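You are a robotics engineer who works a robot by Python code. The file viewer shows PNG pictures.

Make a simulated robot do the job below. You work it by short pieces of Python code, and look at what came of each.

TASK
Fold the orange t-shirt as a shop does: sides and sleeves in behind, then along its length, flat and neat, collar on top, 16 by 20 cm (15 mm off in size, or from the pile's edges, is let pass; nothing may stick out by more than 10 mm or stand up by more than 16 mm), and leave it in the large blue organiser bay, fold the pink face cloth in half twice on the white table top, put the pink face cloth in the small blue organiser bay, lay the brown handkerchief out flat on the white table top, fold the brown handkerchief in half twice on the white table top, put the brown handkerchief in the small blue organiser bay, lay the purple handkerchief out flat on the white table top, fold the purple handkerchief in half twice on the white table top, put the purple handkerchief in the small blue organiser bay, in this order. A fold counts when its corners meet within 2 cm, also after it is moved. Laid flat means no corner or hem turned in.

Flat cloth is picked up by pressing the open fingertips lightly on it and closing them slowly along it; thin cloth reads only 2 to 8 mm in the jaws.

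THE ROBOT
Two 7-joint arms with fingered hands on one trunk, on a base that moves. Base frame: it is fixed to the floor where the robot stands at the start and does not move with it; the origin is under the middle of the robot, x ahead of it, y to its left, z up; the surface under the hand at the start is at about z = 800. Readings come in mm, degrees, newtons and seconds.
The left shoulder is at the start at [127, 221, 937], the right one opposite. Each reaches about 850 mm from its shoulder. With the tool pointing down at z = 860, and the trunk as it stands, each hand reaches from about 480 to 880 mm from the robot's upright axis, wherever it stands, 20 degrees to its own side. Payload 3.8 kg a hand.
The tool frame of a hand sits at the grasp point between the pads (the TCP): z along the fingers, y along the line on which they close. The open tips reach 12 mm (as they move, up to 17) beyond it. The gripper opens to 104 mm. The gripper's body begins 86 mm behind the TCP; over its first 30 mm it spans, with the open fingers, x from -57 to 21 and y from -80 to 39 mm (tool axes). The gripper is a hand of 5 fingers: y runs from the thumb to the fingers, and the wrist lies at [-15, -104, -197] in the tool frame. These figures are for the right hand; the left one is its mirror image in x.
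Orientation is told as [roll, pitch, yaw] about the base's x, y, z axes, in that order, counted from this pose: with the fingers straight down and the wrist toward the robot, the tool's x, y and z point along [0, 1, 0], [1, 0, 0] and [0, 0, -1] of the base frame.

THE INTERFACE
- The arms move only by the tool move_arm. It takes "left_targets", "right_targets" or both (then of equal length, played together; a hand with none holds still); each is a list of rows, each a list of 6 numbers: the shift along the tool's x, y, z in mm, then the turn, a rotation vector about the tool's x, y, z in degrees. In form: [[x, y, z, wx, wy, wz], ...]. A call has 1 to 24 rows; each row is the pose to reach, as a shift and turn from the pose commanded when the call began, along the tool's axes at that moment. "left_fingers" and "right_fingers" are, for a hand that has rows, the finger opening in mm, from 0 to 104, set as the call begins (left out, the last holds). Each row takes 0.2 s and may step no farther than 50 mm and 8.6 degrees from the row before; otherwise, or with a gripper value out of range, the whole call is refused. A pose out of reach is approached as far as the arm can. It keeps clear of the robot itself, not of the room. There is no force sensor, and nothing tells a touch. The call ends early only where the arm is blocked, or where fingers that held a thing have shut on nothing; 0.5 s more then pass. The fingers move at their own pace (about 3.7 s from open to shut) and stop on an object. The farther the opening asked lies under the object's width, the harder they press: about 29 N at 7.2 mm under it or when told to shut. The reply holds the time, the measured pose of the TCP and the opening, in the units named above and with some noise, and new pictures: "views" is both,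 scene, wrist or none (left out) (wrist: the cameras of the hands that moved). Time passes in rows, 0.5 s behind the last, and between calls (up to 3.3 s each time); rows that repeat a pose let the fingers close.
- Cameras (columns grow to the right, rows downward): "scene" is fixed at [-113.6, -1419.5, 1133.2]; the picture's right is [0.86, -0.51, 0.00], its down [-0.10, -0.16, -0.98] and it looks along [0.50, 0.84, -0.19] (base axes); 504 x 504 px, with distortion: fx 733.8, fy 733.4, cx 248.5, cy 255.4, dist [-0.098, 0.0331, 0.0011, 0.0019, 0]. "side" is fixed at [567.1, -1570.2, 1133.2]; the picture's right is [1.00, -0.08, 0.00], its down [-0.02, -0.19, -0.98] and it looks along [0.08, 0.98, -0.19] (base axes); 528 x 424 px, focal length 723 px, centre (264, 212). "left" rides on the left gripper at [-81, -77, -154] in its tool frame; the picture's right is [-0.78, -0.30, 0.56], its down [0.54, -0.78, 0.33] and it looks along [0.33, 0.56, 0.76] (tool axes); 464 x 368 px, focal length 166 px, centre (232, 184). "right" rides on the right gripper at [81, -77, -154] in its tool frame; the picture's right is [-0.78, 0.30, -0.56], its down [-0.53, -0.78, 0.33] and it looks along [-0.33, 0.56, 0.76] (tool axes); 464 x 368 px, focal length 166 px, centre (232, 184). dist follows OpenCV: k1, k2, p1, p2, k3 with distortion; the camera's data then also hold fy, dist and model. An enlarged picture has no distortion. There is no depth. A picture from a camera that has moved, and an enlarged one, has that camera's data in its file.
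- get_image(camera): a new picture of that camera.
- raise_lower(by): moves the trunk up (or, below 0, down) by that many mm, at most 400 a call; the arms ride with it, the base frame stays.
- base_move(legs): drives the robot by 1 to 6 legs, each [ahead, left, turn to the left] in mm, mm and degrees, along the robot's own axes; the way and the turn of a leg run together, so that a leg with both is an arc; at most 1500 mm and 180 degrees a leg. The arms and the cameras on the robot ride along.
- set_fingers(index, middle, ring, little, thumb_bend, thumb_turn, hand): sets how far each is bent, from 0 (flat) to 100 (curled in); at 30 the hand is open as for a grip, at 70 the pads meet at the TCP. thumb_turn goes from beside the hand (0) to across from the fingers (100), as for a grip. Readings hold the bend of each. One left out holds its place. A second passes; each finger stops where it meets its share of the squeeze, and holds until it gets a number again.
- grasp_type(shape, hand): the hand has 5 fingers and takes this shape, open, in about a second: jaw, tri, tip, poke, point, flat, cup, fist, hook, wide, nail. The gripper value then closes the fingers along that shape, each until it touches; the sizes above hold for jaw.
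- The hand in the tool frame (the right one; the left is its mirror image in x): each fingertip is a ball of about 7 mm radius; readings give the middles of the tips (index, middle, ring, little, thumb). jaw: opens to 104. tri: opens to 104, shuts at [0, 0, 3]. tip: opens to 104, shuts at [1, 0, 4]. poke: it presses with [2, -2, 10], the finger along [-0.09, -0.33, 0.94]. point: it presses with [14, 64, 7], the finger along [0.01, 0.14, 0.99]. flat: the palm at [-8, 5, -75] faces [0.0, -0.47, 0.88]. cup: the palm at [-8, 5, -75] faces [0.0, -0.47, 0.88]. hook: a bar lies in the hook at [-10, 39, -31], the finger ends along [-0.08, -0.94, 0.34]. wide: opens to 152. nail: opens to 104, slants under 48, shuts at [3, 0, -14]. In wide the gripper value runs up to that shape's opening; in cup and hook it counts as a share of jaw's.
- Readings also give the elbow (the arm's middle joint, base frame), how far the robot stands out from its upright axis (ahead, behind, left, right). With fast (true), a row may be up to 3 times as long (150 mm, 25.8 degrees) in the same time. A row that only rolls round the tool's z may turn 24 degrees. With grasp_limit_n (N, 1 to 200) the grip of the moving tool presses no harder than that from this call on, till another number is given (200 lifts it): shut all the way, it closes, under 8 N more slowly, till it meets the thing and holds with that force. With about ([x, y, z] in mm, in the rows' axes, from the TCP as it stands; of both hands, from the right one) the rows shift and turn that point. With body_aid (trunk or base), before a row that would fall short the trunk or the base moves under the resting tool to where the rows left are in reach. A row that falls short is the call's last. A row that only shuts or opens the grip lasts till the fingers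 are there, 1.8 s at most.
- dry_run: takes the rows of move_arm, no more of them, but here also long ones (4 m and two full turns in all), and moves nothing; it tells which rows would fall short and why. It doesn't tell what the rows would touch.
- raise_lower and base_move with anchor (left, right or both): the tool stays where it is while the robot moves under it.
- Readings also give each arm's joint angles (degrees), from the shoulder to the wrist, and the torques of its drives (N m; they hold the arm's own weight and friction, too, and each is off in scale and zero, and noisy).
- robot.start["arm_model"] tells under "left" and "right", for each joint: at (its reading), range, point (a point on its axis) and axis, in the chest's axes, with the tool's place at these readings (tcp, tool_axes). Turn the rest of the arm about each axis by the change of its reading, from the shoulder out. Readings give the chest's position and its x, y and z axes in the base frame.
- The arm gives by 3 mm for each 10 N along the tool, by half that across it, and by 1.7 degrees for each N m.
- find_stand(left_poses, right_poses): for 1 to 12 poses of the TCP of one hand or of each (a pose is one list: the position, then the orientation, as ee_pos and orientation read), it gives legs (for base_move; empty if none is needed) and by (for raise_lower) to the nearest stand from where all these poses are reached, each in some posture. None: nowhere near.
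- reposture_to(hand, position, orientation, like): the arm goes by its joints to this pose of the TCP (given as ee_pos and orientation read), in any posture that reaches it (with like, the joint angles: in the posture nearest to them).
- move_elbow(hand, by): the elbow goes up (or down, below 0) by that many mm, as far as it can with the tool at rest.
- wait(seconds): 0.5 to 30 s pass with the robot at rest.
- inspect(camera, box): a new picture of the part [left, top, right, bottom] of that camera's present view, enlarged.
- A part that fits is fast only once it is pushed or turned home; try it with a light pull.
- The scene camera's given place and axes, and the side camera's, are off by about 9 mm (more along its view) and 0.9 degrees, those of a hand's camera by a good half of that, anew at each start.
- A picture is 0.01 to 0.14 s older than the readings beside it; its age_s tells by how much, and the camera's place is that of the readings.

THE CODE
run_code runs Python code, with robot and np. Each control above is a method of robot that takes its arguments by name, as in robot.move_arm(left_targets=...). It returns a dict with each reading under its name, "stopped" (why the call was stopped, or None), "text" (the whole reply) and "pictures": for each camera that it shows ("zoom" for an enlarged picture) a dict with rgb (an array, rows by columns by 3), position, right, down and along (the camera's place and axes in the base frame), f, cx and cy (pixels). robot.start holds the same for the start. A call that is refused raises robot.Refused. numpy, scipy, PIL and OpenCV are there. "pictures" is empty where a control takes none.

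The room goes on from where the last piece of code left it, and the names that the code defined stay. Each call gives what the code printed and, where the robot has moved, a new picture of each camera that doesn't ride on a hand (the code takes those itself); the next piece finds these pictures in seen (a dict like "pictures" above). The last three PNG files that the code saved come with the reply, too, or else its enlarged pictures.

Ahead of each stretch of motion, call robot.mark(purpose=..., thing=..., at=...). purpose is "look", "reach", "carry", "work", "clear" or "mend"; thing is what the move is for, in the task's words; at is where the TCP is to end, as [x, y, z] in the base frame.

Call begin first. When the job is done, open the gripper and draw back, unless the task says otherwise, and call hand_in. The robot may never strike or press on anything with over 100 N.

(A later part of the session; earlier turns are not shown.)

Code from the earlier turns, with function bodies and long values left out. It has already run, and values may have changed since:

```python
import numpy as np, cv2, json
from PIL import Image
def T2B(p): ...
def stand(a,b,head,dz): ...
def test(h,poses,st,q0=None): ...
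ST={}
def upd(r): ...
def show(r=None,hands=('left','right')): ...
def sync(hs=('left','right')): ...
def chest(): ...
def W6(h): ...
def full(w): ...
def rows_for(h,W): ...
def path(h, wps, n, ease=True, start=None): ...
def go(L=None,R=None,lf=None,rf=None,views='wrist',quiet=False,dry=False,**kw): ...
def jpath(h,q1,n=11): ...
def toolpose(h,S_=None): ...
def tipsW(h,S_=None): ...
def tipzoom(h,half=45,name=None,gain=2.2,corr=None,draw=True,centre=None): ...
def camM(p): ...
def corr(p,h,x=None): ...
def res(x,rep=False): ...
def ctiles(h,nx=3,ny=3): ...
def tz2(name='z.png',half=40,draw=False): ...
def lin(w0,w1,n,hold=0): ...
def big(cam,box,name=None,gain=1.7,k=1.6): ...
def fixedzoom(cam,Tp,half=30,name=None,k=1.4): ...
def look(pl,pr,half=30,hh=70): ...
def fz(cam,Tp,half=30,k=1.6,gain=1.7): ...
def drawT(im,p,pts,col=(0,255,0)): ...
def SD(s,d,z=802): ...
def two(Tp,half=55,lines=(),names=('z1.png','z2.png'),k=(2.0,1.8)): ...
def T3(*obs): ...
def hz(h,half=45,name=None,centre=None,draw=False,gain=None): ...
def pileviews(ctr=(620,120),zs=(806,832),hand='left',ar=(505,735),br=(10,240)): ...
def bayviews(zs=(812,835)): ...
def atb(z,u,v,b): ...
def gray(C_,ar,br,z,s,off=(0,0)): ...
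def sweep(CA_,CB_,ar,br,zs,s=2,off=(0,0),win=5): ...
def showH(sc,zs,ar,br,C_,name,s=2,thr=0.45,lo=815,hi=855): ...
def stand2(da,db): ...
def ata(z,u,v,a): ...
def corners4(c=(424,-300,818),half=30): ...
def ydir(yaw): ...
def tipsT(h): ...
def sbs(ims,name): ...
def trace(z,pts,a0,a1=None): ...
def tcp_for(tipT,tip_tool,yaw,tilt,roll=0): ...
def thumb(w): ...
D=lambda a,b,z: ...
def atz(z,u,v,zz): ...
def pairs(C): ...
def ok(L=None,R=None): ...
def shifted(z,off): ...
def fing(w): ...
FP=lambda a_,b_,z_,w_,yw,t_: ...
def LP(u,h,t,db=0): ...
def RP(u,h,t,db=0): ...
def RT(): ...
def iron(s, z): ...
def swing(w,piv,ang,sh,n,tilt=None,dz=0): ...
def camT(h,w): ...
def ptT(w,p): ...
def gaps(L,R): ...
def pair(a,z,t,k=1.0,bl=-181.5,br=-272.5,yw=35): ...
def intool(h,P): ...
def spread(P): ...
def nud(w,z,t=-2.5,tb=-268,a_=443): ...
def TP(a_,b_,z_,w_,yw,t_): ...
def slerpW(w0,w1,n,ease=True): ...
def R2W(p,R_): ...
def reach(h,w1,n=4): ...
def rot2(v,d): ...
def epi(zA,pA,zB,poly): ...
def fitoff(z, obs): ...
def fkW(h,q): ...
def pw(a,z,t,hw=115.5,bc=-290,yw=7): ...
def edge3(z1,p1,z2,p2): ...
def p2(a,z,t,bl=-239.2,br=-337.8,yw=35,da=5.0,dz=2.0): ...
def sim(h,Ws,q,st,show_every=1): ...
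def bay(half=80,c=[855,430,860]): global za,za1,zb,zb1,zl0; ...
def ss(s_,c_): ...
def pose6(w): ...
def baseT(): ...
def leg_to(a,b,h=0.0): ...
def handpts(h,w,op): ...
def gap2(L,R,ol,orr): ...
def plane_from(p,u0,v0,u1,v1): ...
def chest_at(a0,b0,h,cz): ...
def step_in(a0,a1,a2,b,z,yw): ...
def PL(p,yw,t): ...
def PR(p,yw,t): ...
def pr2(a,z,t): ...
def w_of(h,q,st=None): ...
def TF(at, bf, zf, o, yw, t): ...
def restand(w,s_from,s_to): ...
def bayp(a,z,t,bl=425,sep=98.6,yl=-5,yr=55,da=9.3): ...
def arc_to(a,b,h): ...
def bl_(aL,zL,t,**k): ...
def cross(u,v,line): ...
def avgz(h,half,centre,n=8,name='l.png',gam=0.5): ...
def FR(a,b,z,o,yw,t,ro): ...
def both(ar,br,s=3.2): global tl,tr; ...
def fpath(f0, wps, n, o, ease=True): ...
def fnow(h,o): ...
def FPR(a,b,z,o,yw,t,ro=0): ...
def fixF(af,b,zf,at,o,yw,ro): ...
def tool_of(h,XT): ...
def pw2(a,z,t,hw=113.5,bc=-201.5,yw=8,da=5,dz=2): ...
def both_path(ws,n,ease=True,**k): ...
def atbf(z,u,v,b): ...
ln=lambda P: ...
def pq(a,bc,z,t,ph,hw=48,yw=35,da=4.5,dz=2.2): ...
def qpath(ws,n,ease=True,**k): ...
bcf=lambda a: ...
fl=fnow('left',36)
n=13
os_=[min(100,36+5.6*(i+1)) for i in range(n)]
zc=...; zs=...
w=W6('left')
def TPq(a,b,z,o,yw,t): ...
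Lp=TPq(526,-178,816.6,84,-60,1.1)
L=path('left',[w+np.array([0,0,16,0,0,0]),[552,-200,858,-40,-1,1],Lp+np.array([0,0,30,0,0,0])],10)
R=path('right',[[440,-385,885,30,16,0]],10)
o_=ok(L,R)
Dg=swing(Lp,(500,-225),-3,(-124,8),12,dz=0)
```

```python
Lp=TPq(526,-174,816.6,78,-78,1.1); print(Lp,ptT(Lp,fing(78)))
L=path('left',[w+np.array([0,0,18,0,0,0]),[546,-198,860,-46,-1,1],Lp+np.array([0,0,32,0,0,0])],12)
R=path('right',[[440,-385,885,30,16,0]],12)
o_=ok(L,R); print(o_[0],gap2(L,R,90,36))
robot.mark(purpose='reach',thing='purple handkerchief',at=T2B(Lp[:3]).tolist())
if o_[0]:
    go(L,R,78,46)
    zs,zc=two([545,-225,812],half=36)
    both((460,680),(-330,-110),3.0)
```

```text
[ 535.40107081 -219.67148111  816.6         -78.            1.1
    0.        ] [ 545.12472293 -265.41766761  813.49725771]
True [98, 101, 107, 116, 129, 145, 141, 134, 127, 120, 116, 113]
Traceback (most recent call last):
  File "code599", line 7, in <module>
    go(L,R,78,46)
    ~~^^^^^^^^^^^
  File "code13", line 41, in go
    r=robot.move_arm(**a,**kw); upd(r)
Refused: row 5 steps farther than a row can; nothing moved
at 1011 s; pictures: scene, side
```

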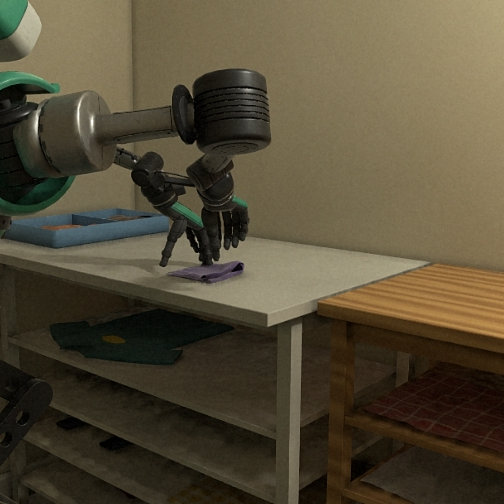

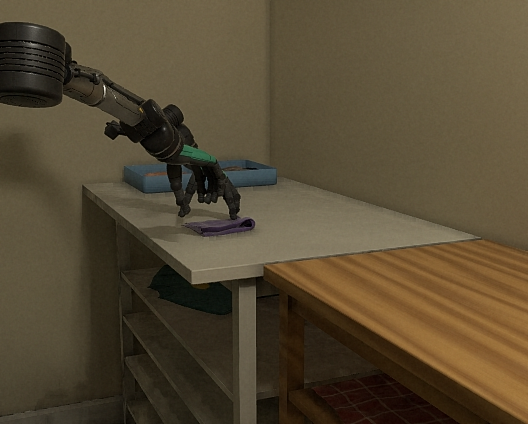

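```python
go([w+np.array([0.5,0,8,0,0,0]),w+np.array([0.5,0,20,-2,0,0])],None,quiet=True,views=None)
L=path('left',[[546,-198,860,-46,-1,1],Lp+np.array([0,0,32,0,0,0])],12)
R=path('right',[[440,-385,885,30,16,0]],12)
o_=ok(L,R); print(o_[0],np.abs(np.diff(np.array(L)[:,3])).max())
if o_[0]:
    go(L,R,78,46)
    zs,zc=two([545,-225,812],half=36)
    both((460,680),(-330,-110),3.0)
```

```text
True 6.845388667587692
t 1015.1 base [-13.7, -222.4, 19.2] chest [11.5, -211.3, 1104.3] 11.5
left T [ 535.2 -219.8  848.3] rpyT [ -0.   -1.3 -77.9] w 80.5 q [98, 19, -94, 61, 117, -54, -46] elb [ 264.   86. 1079.]
right T [ 440.3 -384.8  884.9] rpyT [  0.1 -16.   30.4] w 44.0 q [125, 75, -124, 125, 56, -29, 40] elb [  83. -699. 1121.]
    left meas-cmd [-0.2 -0.1 -0.3] tips [[-5.9, 46.0, 3.6], [10.8, 46.0, 3.8], [27.7, 46.7, -0.2], [0.6, -46.5, 2.9]] tq [11.87, -0.46, 8.86, -0.33, 0.61, 0.48, 0.05]
    right meas-cmd [ 0.3  0.2 -0.1] tips [[5.8, 29.6, 4.0], [-11.8, 30.1, 4.4], [-28.0, 29.7, 0.3], [-0.9, -31.3, 2.8]] tq [8.77, -0.96, 9.91, 0.1, -0.31, 0.76, 0.07]
at 1015 s; pictures: scene, side, z1.png, z2.png, o.png
```

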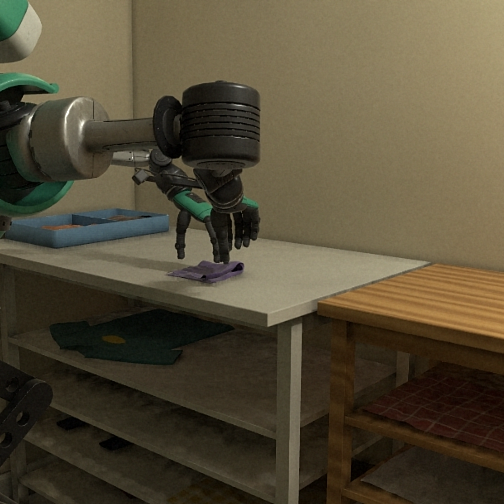

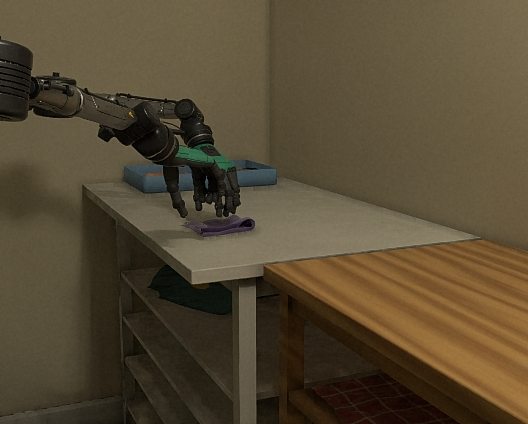

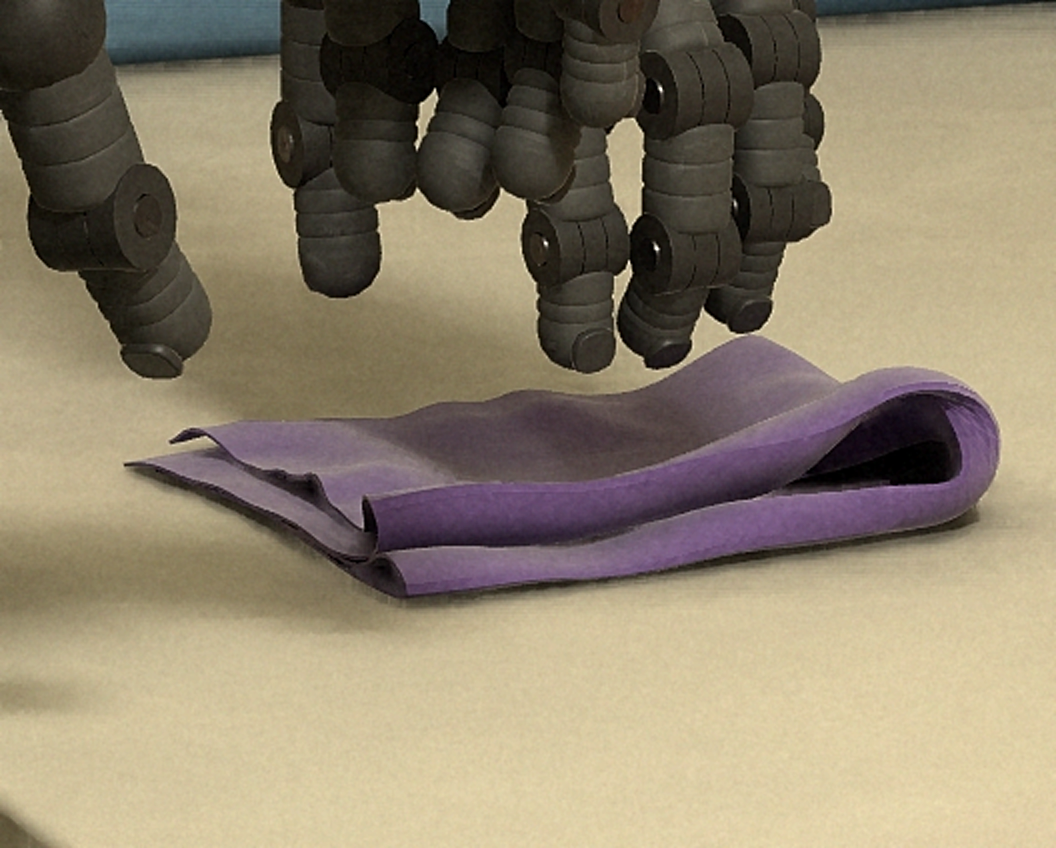

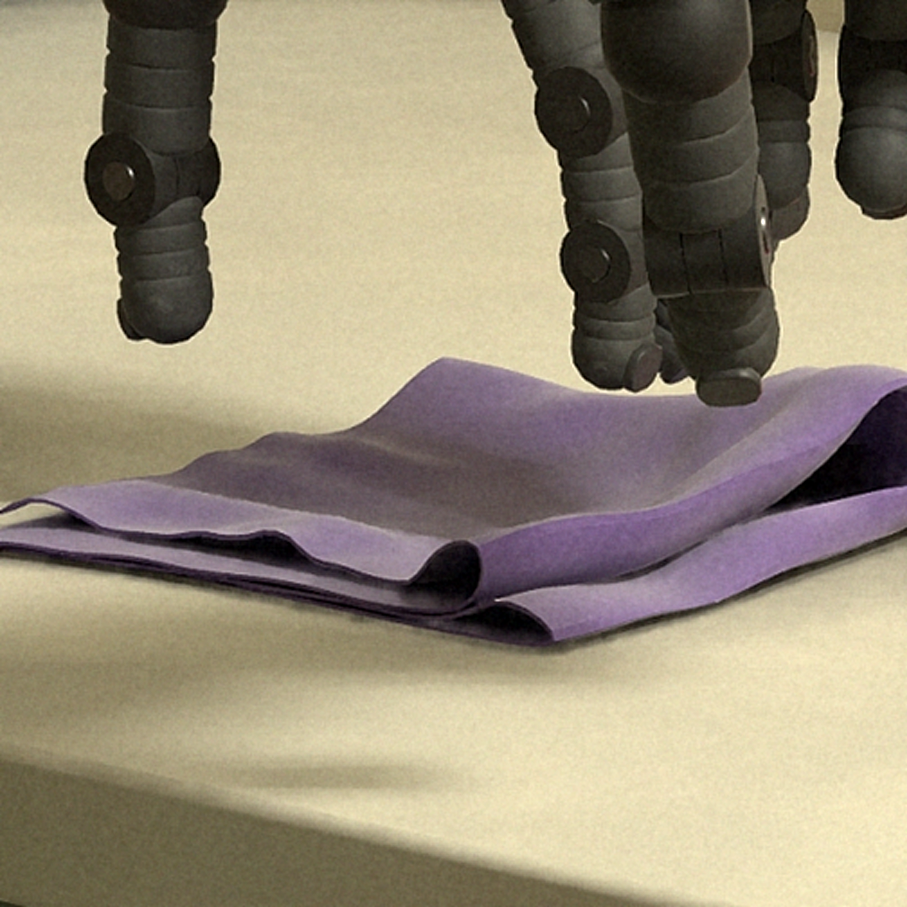

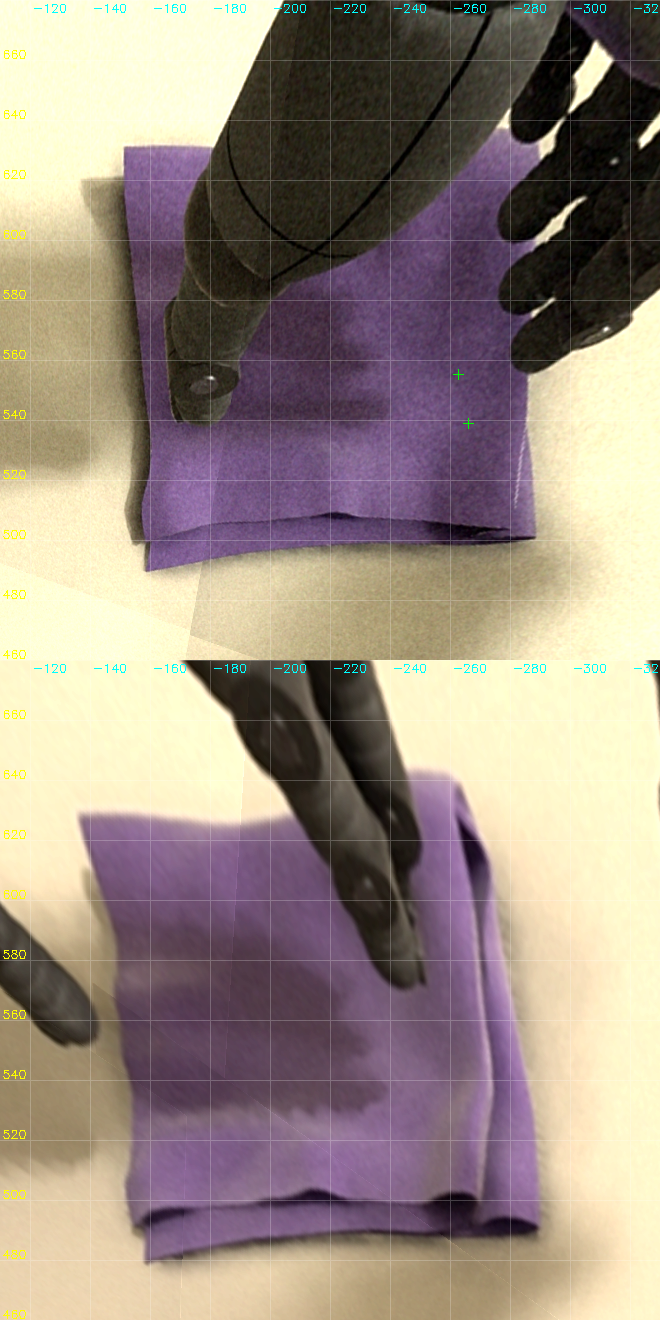

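```python
Lp=TPq(527,-181,816.4,70,-78,1.1)
L=path('left',[Lp+np.array([0,0,8,0,0,0]),Lp],6)
go(L,None,70)
print(np.round(tipsT('left'),1))
zs,zc=two([545,-225,812],half=36)
```

```text
t 1016.8 base [-13.7, -222.5, 19.2] chest [11.0, -211.6, 1104.4] 11.4
left T [ 535.2 -223.6  818.2] rpyT [  0.1  -1.1 -77.9] w 71.2 q [95, 17, -94, 59, 115, -53, -48] elb [ 265.   78. 1062.]
    left meas-cmd [-0.3 -0.9  1.8] tips [[-6.5, 39.9, 3.8], [11.0, 42.5, 4.2], [27.4, 40.6, -0.1], [0.2, -42.6, 3.7]] tq [10.96, -0.57, 6.73, -0.36, 0.27, 0.31, 0.01]
[[ 537.3 -264.1  815.2]
 [ 554.9 -263.   814.8]
 [ 570.5 -257.6  819.1]
 [ 584.3 -252.5  830.7]
 [ 526.5 -182.   813.7]]
at 1017 s; pictures: scene, side, z1.png, z2.png
```

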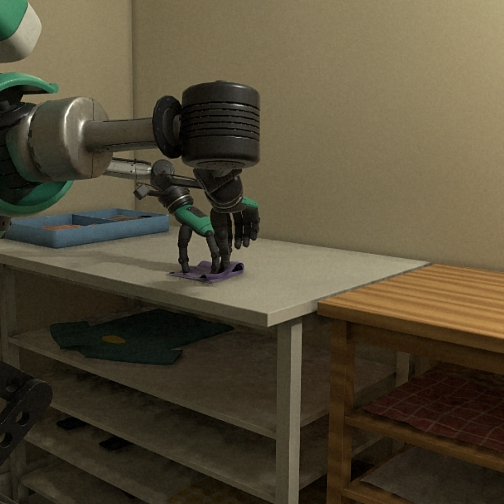

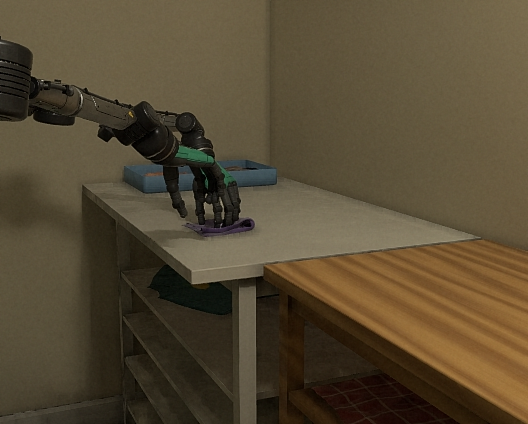

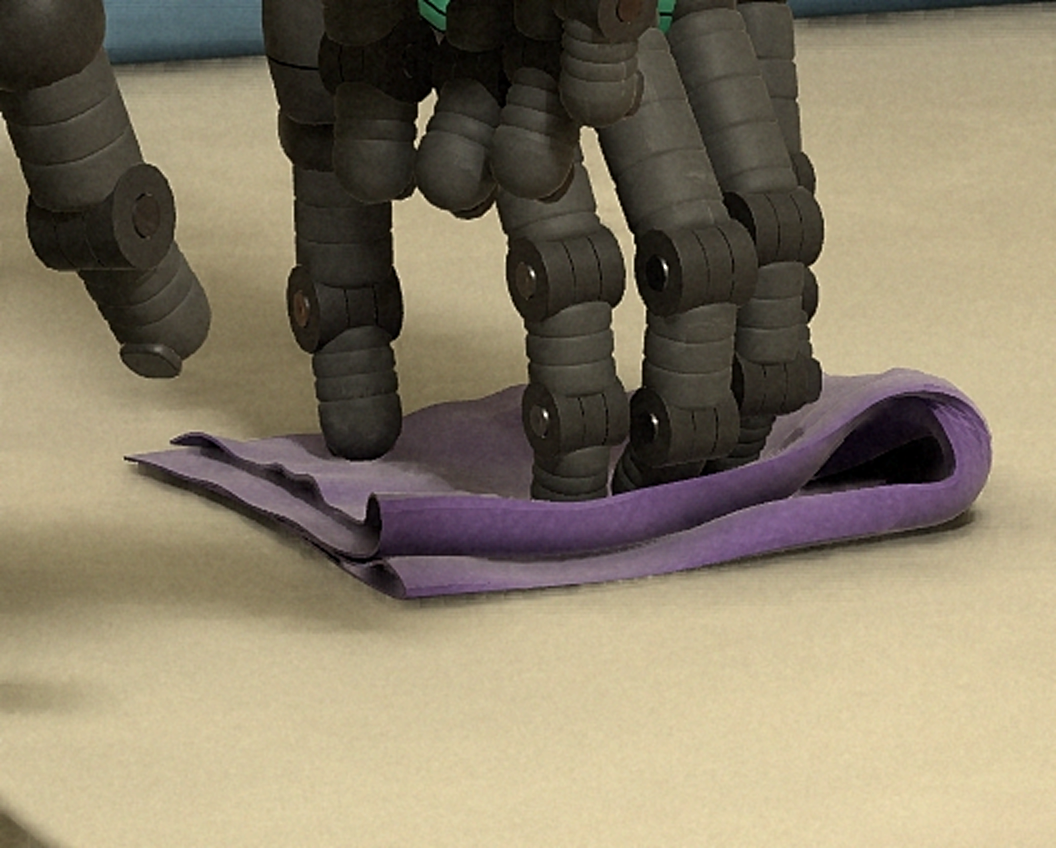

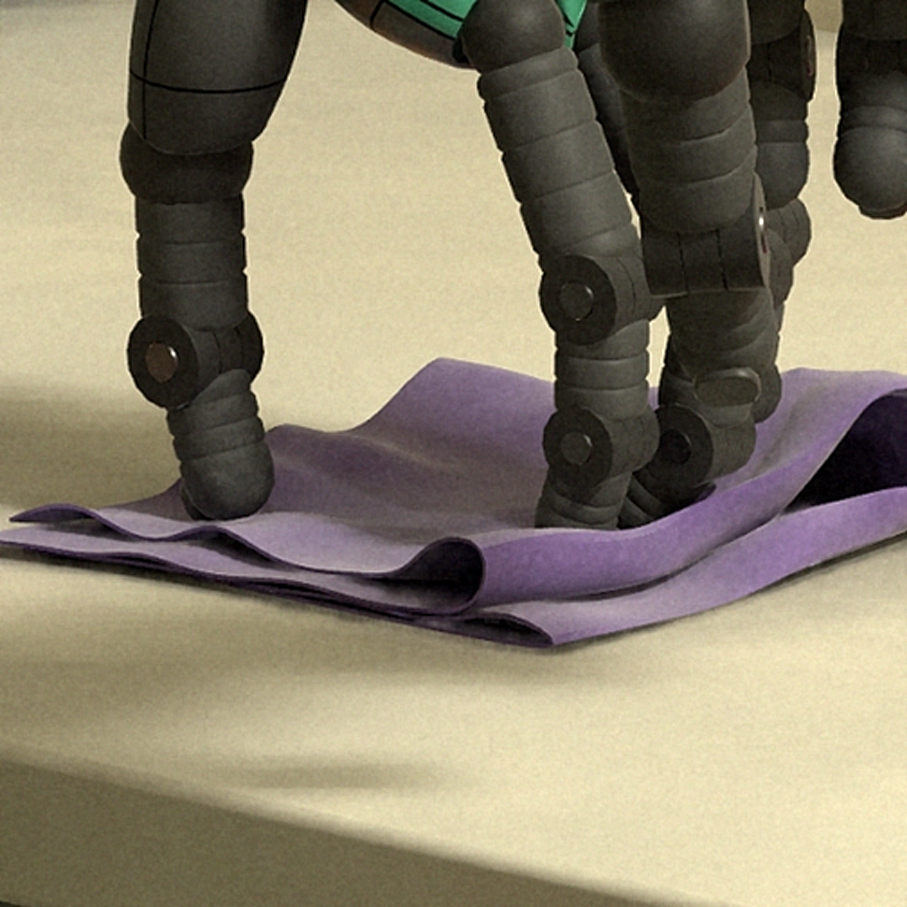

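```python
Dg=swing(W6('left'),(500,-225),-2,(-98,12),12,dz=0)
o_=ok(Dg,None); print(o_[0],min(gap2(Dg,[W6('right')]*12,70,46)))
robot.mark(purpose='carry',thing='purple handkerchief',at=T2B(Dg[-1][:3]).tolist())
if o_[0]:
    go(Dg,None)
    print(np.round(tipsT('left'),1))
    zs,zc=two([445,-213,812],half=38)
    both((360,580),(-320,-100),3.0)
```

```text
True 95
t 1020.1 base [-13.7, -222.4, 19.2] chest [11.5, -211.3, 1103.8] 11.5
left T [ 437.5 -211.2  817.6] rpyT [  0.1  -0.9 -80.2] w 44.6 q [100, 33, -101, 91, 108, -44, -32] elb [ 239.  154. 1083.]
    left meas-cmd [-0.2  0.8  1.2] tips [[-4.8, 29.4, 4.3], [11.6, 29.0, 4.2], [27.7, 23.9, 0.0], [1.5, -30.5, 3.0]] tq [9.18, -0.72, 8.82, -0.21, 0.61, 0.24, 0.03]
[[ 437.8 -241.1  813.8]
 [ 453.8 -237.9  813.9]
 [ 468.8 -230.1  818. ]
 [ 484.4 -229.3  829.8]
 [ 433.8 -181.   814.1]]
at 1020 s; pictures: scene, side, z1.png, z2.png, o.png
```

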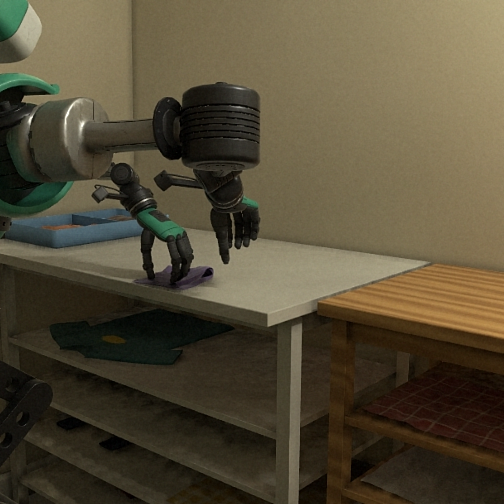

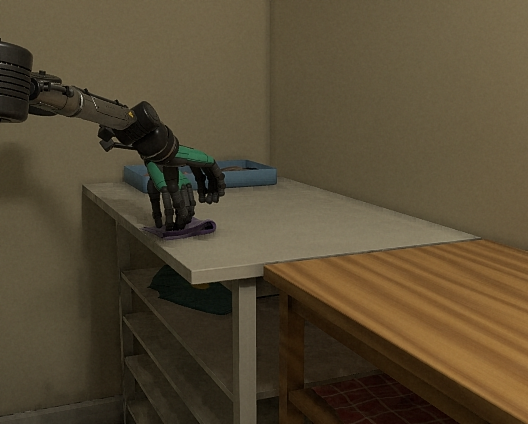

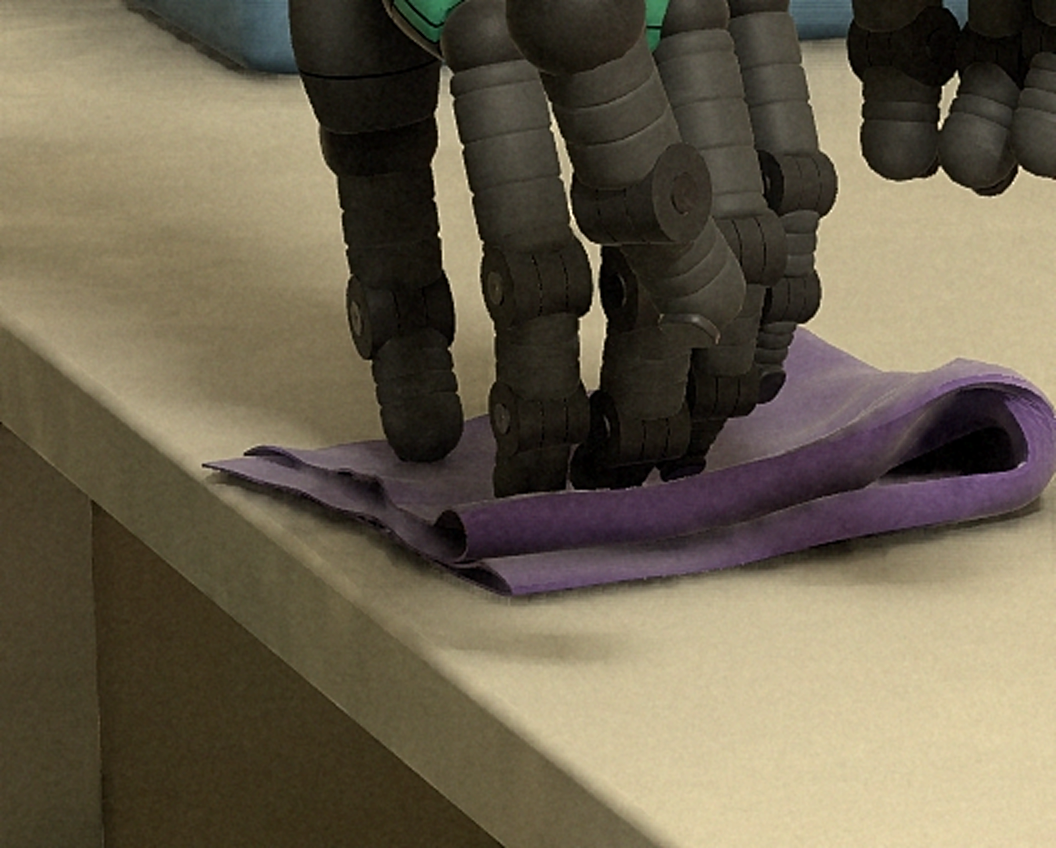

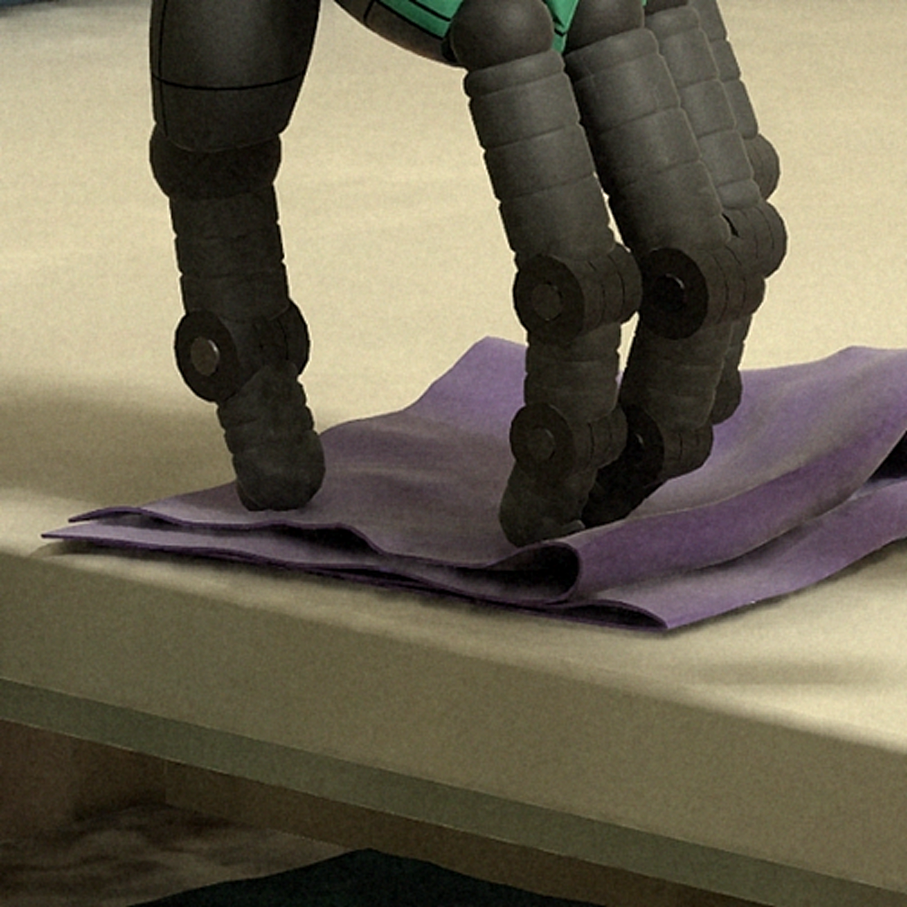

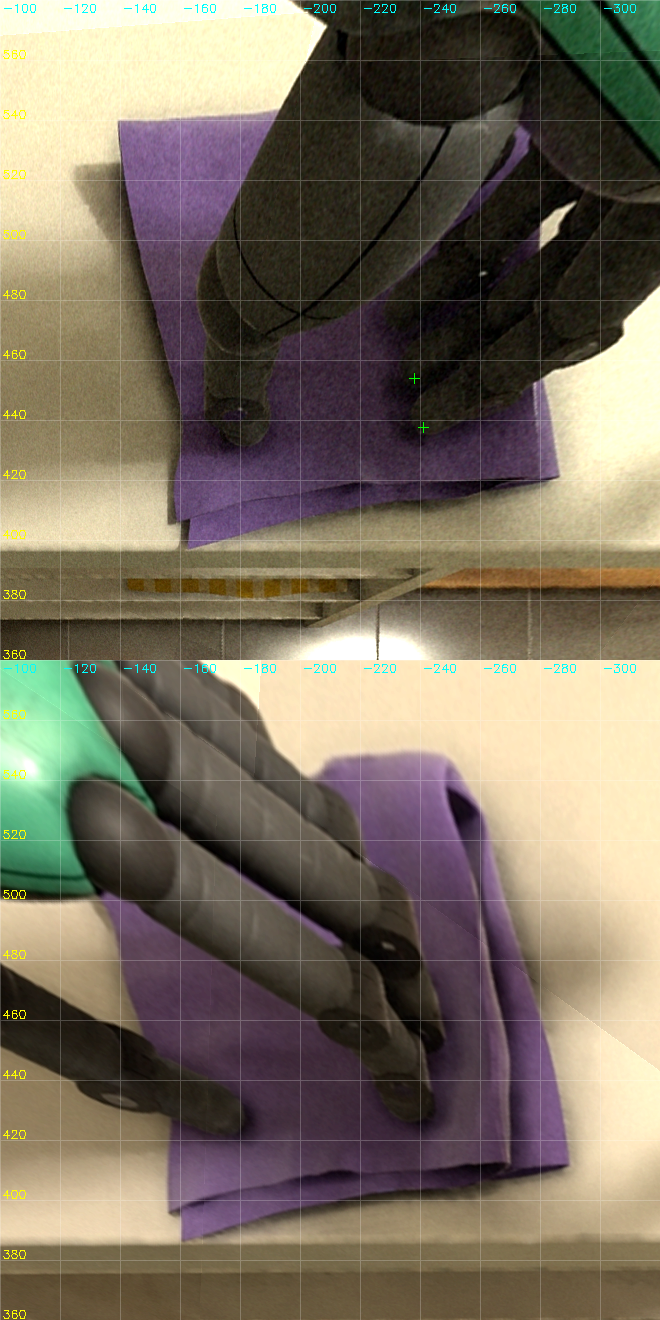

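```python
w=W6('left')
go([w+np.array([0,0,9,0,0,0]),w+np.array([0,0,22,1,0,0])],None,quiet=True,views=None)
eL=FPR(434,-179,812,72,-35,30,1); eR=FPR(436,-262,807.2,72,35,30,-1)
up=np.array([-4,0,18,0,0,0])
L=path('left',[[412,-186,858,-56,12,0],eL+np.array([-8,2,26,-2,-3,0]),eL+np.array([0,0,9,0,0,0])],12)
R=path('right',[[405,-330,858,33,22,0],eR+np.array([-8,-3,26,0,-2,0]),eR+np.array([0,0,9,0,0,0])],12)
o_=ok(L,R); print(o_[0],gap2(L,R,72,72),np.abs(np.diff(np.array(L)[:,3:],axis=0)).max(0))
for l,r_ in zip(L,R): print(np.round(ptT(l,thumb(72))),np.round(ptT(l,fing(72))),np.round(ptT(r_,thumb(72))),np.round(ptT(r_,fing(72))))
```

```text
True [92, 86, 81, 77, 73, 71, 71, 71, 72, 73, 73, 72] [5.06048823 3.49759059 0.32659667]
[ 424. -167.  838.] [ 445. -252.  841.] [ 399. -399.  867.] [ 472. -357.  892.]
[ 417. -164.  842.] [ 443. -247.  848.] [ 393. -391.  864.] [ 465. -348.  889.]
[ 409. -160.  846.] [ 441. -241.  854.] [ 387. -381.  859.] [ 458. -338.  886.]
[ 400. -157.  847.] [ 439. -234.  859.] [ 380. -370.  852.] [ 450. -327.  881.]
[ 392. -152.  846.] [ 437. -225.  862.] [ 374. -359.  844.] [ 444. -315.  875.]
[ 384. -148.  843.] [ 435. -215.  863.] [ 371. -347.  835.] [ 439. -303.  868.]
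[ 376. -141.  834.] [ 432. -203.  860.] [ 368. -334.  824.] [ 435. -289.  859.]
[ 369. -135.  822.] [ 429. -191.  853.] [ 366. -322.  812.] [ 431. -277.  849.]
[ 365. -132.  809.] [ 427. -183.  844.] [ 365. -313.  801.] [ 429. -268.  839.]
[ 364. -131.  798.] [ 426. -179.  837.] [ 365. -308.  790.] [ 429. -264.  831.]
[ 367. -133.  787.] [ 429. -178.  829.] [ 369. -306.  781.] [ 432. -263.  823.]
[ 372. -135.  778.] [ 434. -179.  821.] [ 374. -305.  773.] [ 436. -262.  816.]
at 1021 s; pictures: scene, side
```

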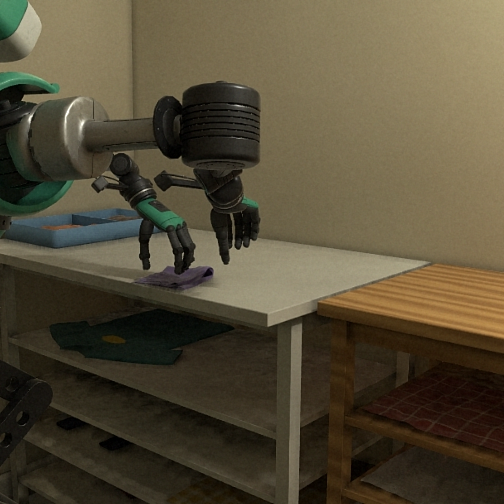

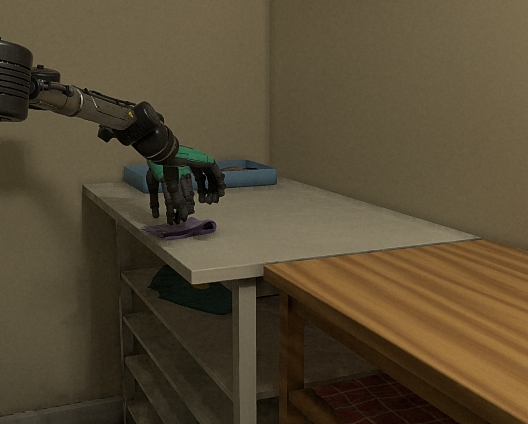

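```python
L=list(L)+[eL+np.array([0,0,3,0,0,0]),eL]; R=list(R)+[eR+np.array([0,0,3,0,0,0]),eR]
robot.mark(purpose='reach',thing='purple handkerchief',at=T2B(eL[:3]).tolist())
go(L,R,72,72)
print(np.round(tipsT('left'),1),np.round(tipsT('right'),1))
pl,il=hz('left',36,centre=[420,-180,808]); pr,ir=hz('right',36,centre=[425,-262,804]); Image.fromarray(np.hstack([il,ir])).save('z3.png')
both((370,500),(-320,-130),3.4)
```

```text
t 1024.3 base [-13.7, -222.4, 19.2] chest [11.1, -211.4, 1104.5] 11.5
left T [ 401.9 -156.4  794.2] rpyT [  1.1 -30.  -35. ] w 71.8 q [71, 58, -94, 126, -11, -37, 81] elb [ 129.  253. 1005.]
right T [ 402.9 -285.6  788.9] rpyT [ -0.9 -30.   35. ] w 73.0 q [83, 65, -107, 127, -19, -32, 93] elb [ 124. -675. 1041.]
    left meas-cmd [ 0.6 -0.2  0.6] tips [[-6.3, 42.9, 4.4], [11.0, 43.2, 4.1], [27.3, 43.1, -0.1], [0.9, -44.1, 3.4]] tq [6.13, 1.82, 8.22, 2.4, -0.93, 0.13, 0.04]
    right meas-cmd [-0.5 -0.8  0.1] tips [[6.0, 42.5, 4.0], [-11.2, 43.4, 3.7], [-28.4, 44.0, -0.3], [-0.3, -43.7, 2.3]] tq [8.14, 3.03, 9.01, 3.75, -0.68, -0.02, 0.15]
[[ 430.6 -184.1  811.7]
 [ 440.5 -169.9  812.4]
 [ 447.9 -155.2  816.3]
 [ 452.1 -139.1  828.2]
 [ 372.5 -134.6  769.2]] [[ 431.3 -258.5  806.6]
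 [ 441.5 -272.3  807.5]
 [ 450.1 -287.2  811.5]
 [ 453.4 -301.3  823.4]
 [ 373.  -306.9  765.1]]
at 1024 s; pictures: scene, side, z3.png, o.png
```

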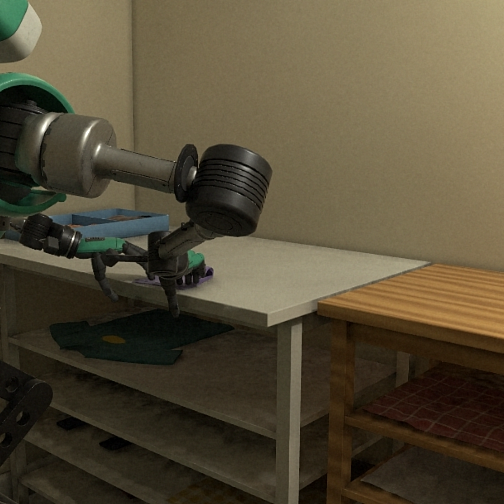

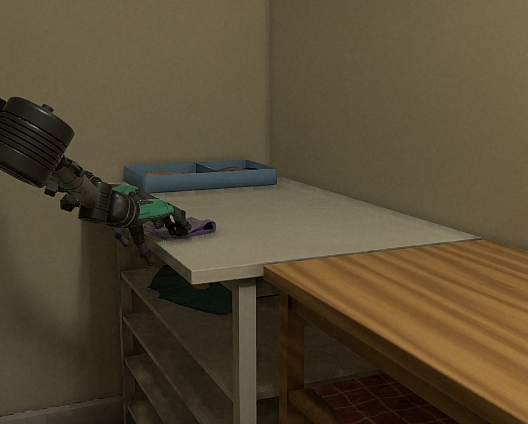

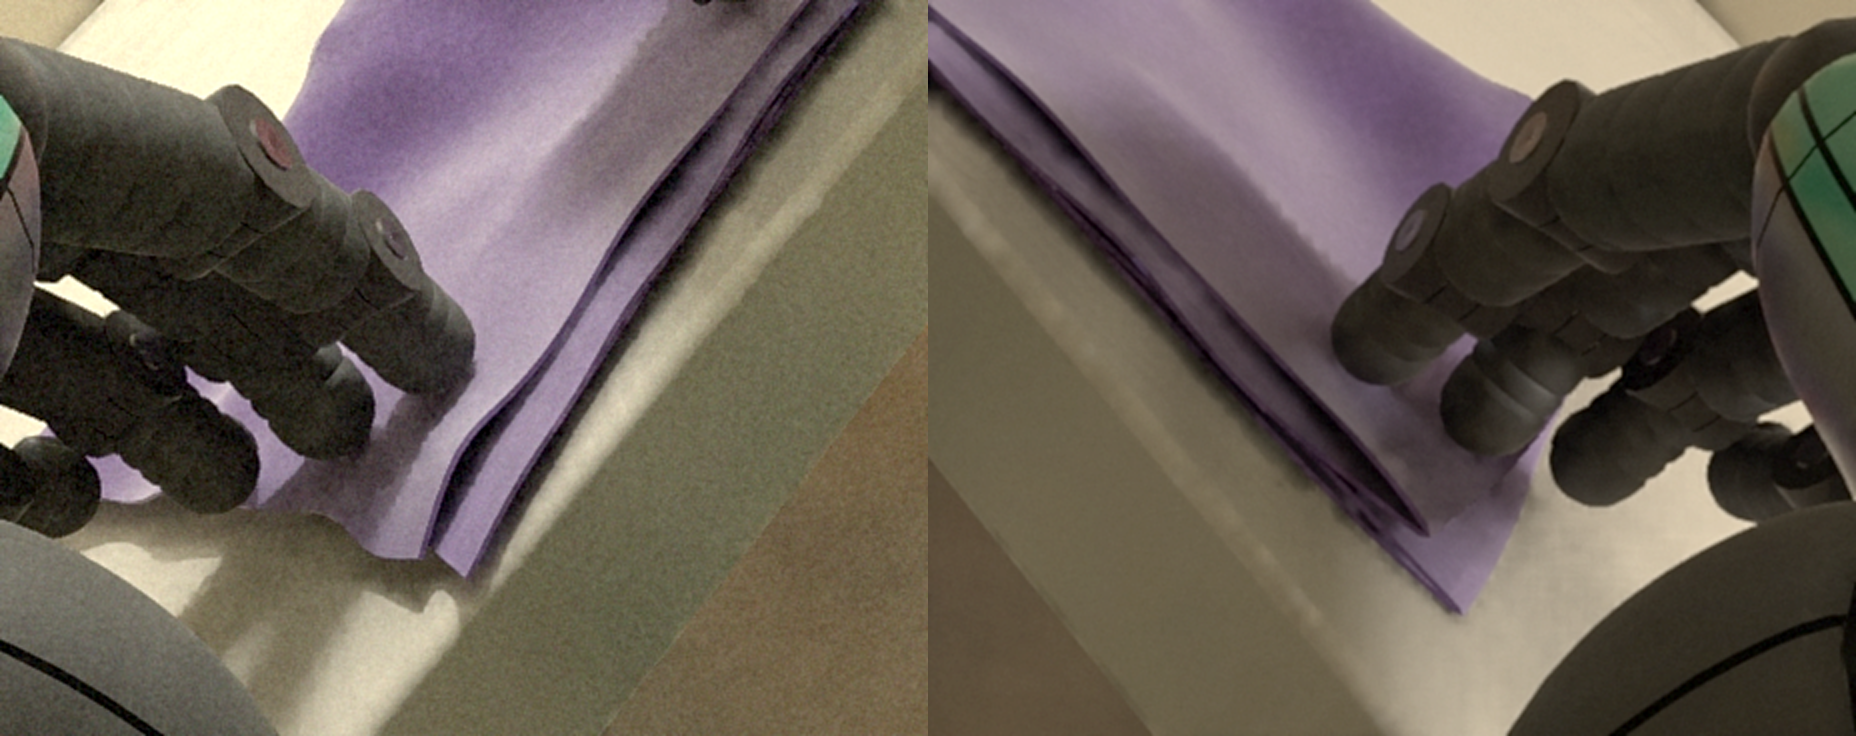

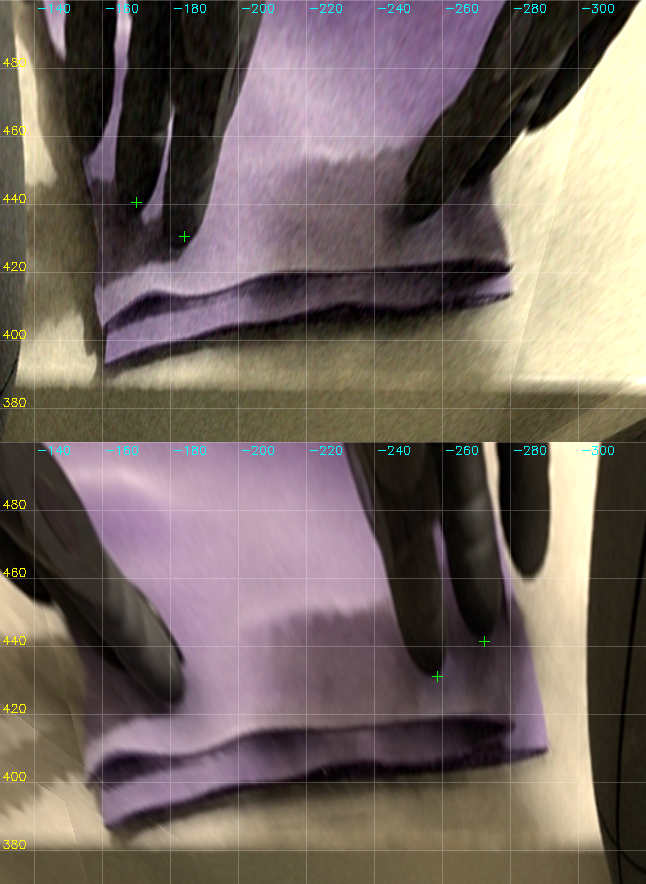

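```python
L=fpath([434,-179,811.2,-35,30,1],[[434,-179,811.2,-35,30,1]],1,72)+fpath([434,-179,811.2,-35,30,1],[[402,-176,811.2,-35,36,1]],8,72)
R=fpath([436,-262,805.9,35,30,-1],[[436,-262,805.9,35,30,-1]],1,72)+fpath([436,-262,805.9,35,30,-1],[[392,-259,805.9,35,36,-1]],8,72)
o_=ok(L,R); print(o_[0],min(gap2(L,R,72,72)))
robot.mark(purpose='carry',thing='purple handkerchief',at=T2B(L[-1][:3]).tolist())
if o_[0]:
    go(L,R)
    print(np.round(tipsT('left'),1),np.round(tipsT('right'),1))
    pl,il=hz('left',36,centre=[388,-178,806]); pr,ir=hz('right',36,centre=[380,-260,802]); Image.fromarray(np.hstack([il,ir])).save('z3.png')
    zs,zc=two([400,-230,805],half=26)
```

```text
True 72
t 1026.6 base [-13.7, -222.4, 19.2] chest [11.2, -211.1, 1104.1] 11.5
left T [ 370.9 -154.3  789.9] rpyT [  1.  -35.7 -34.9] w 72.3 q [60, 62, -90, 130, -30, -38, 90] elb [101. 262. 989.]
right T [ 360.7 -281.3  784.3] rpyT [ -0.8 -35.9  35. ] w 71.8 q [74, 68, -107, 132, -40, -38, 104] elb [ 100. -685. 1026.]
    left meas-cmd [-0.2  0.1  1.2] tips [[-6.9, 42.8, 5.4], [11.0, 43.2, 4.1], [27.3, 43.1, -0.1], [0.9, -44.1, 3.4]] tq [5.63, 2.46, 6.71, 2.85, -0.72, 0.07, -0.07]
    right meas-cmd [-0.4 -0.8  0.9] tips [[6.0, 42.5, 4.0], [-11.2, 43.4, 3.7], [-28.4, 44.0, -0.3], [-0.3, -43.7, 2.3]] tq [6.72, 3.64, 6.46, 4.35, -0.32, 0.05, 0.05]
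[[ 398.1 -181.7  810.4]
 [ 407.8 -166.6  811.9]
 [ 414.9 -151.8  815.5]
 [ 418.2 -135.   826.8]
 [ 343.7 -134.2  761.4]] [[ 387.4 -255.4  805.9]
 [ 397.6 -269.2  806.9]
 [ 405.8 -284.4  810.7]
 [ 408.2 -299.2  821.9]
 [ 332.9 -301.1  756.8]]
at 1027 s; pictures: scene, side, z3.png, z1.png, z2.png
```

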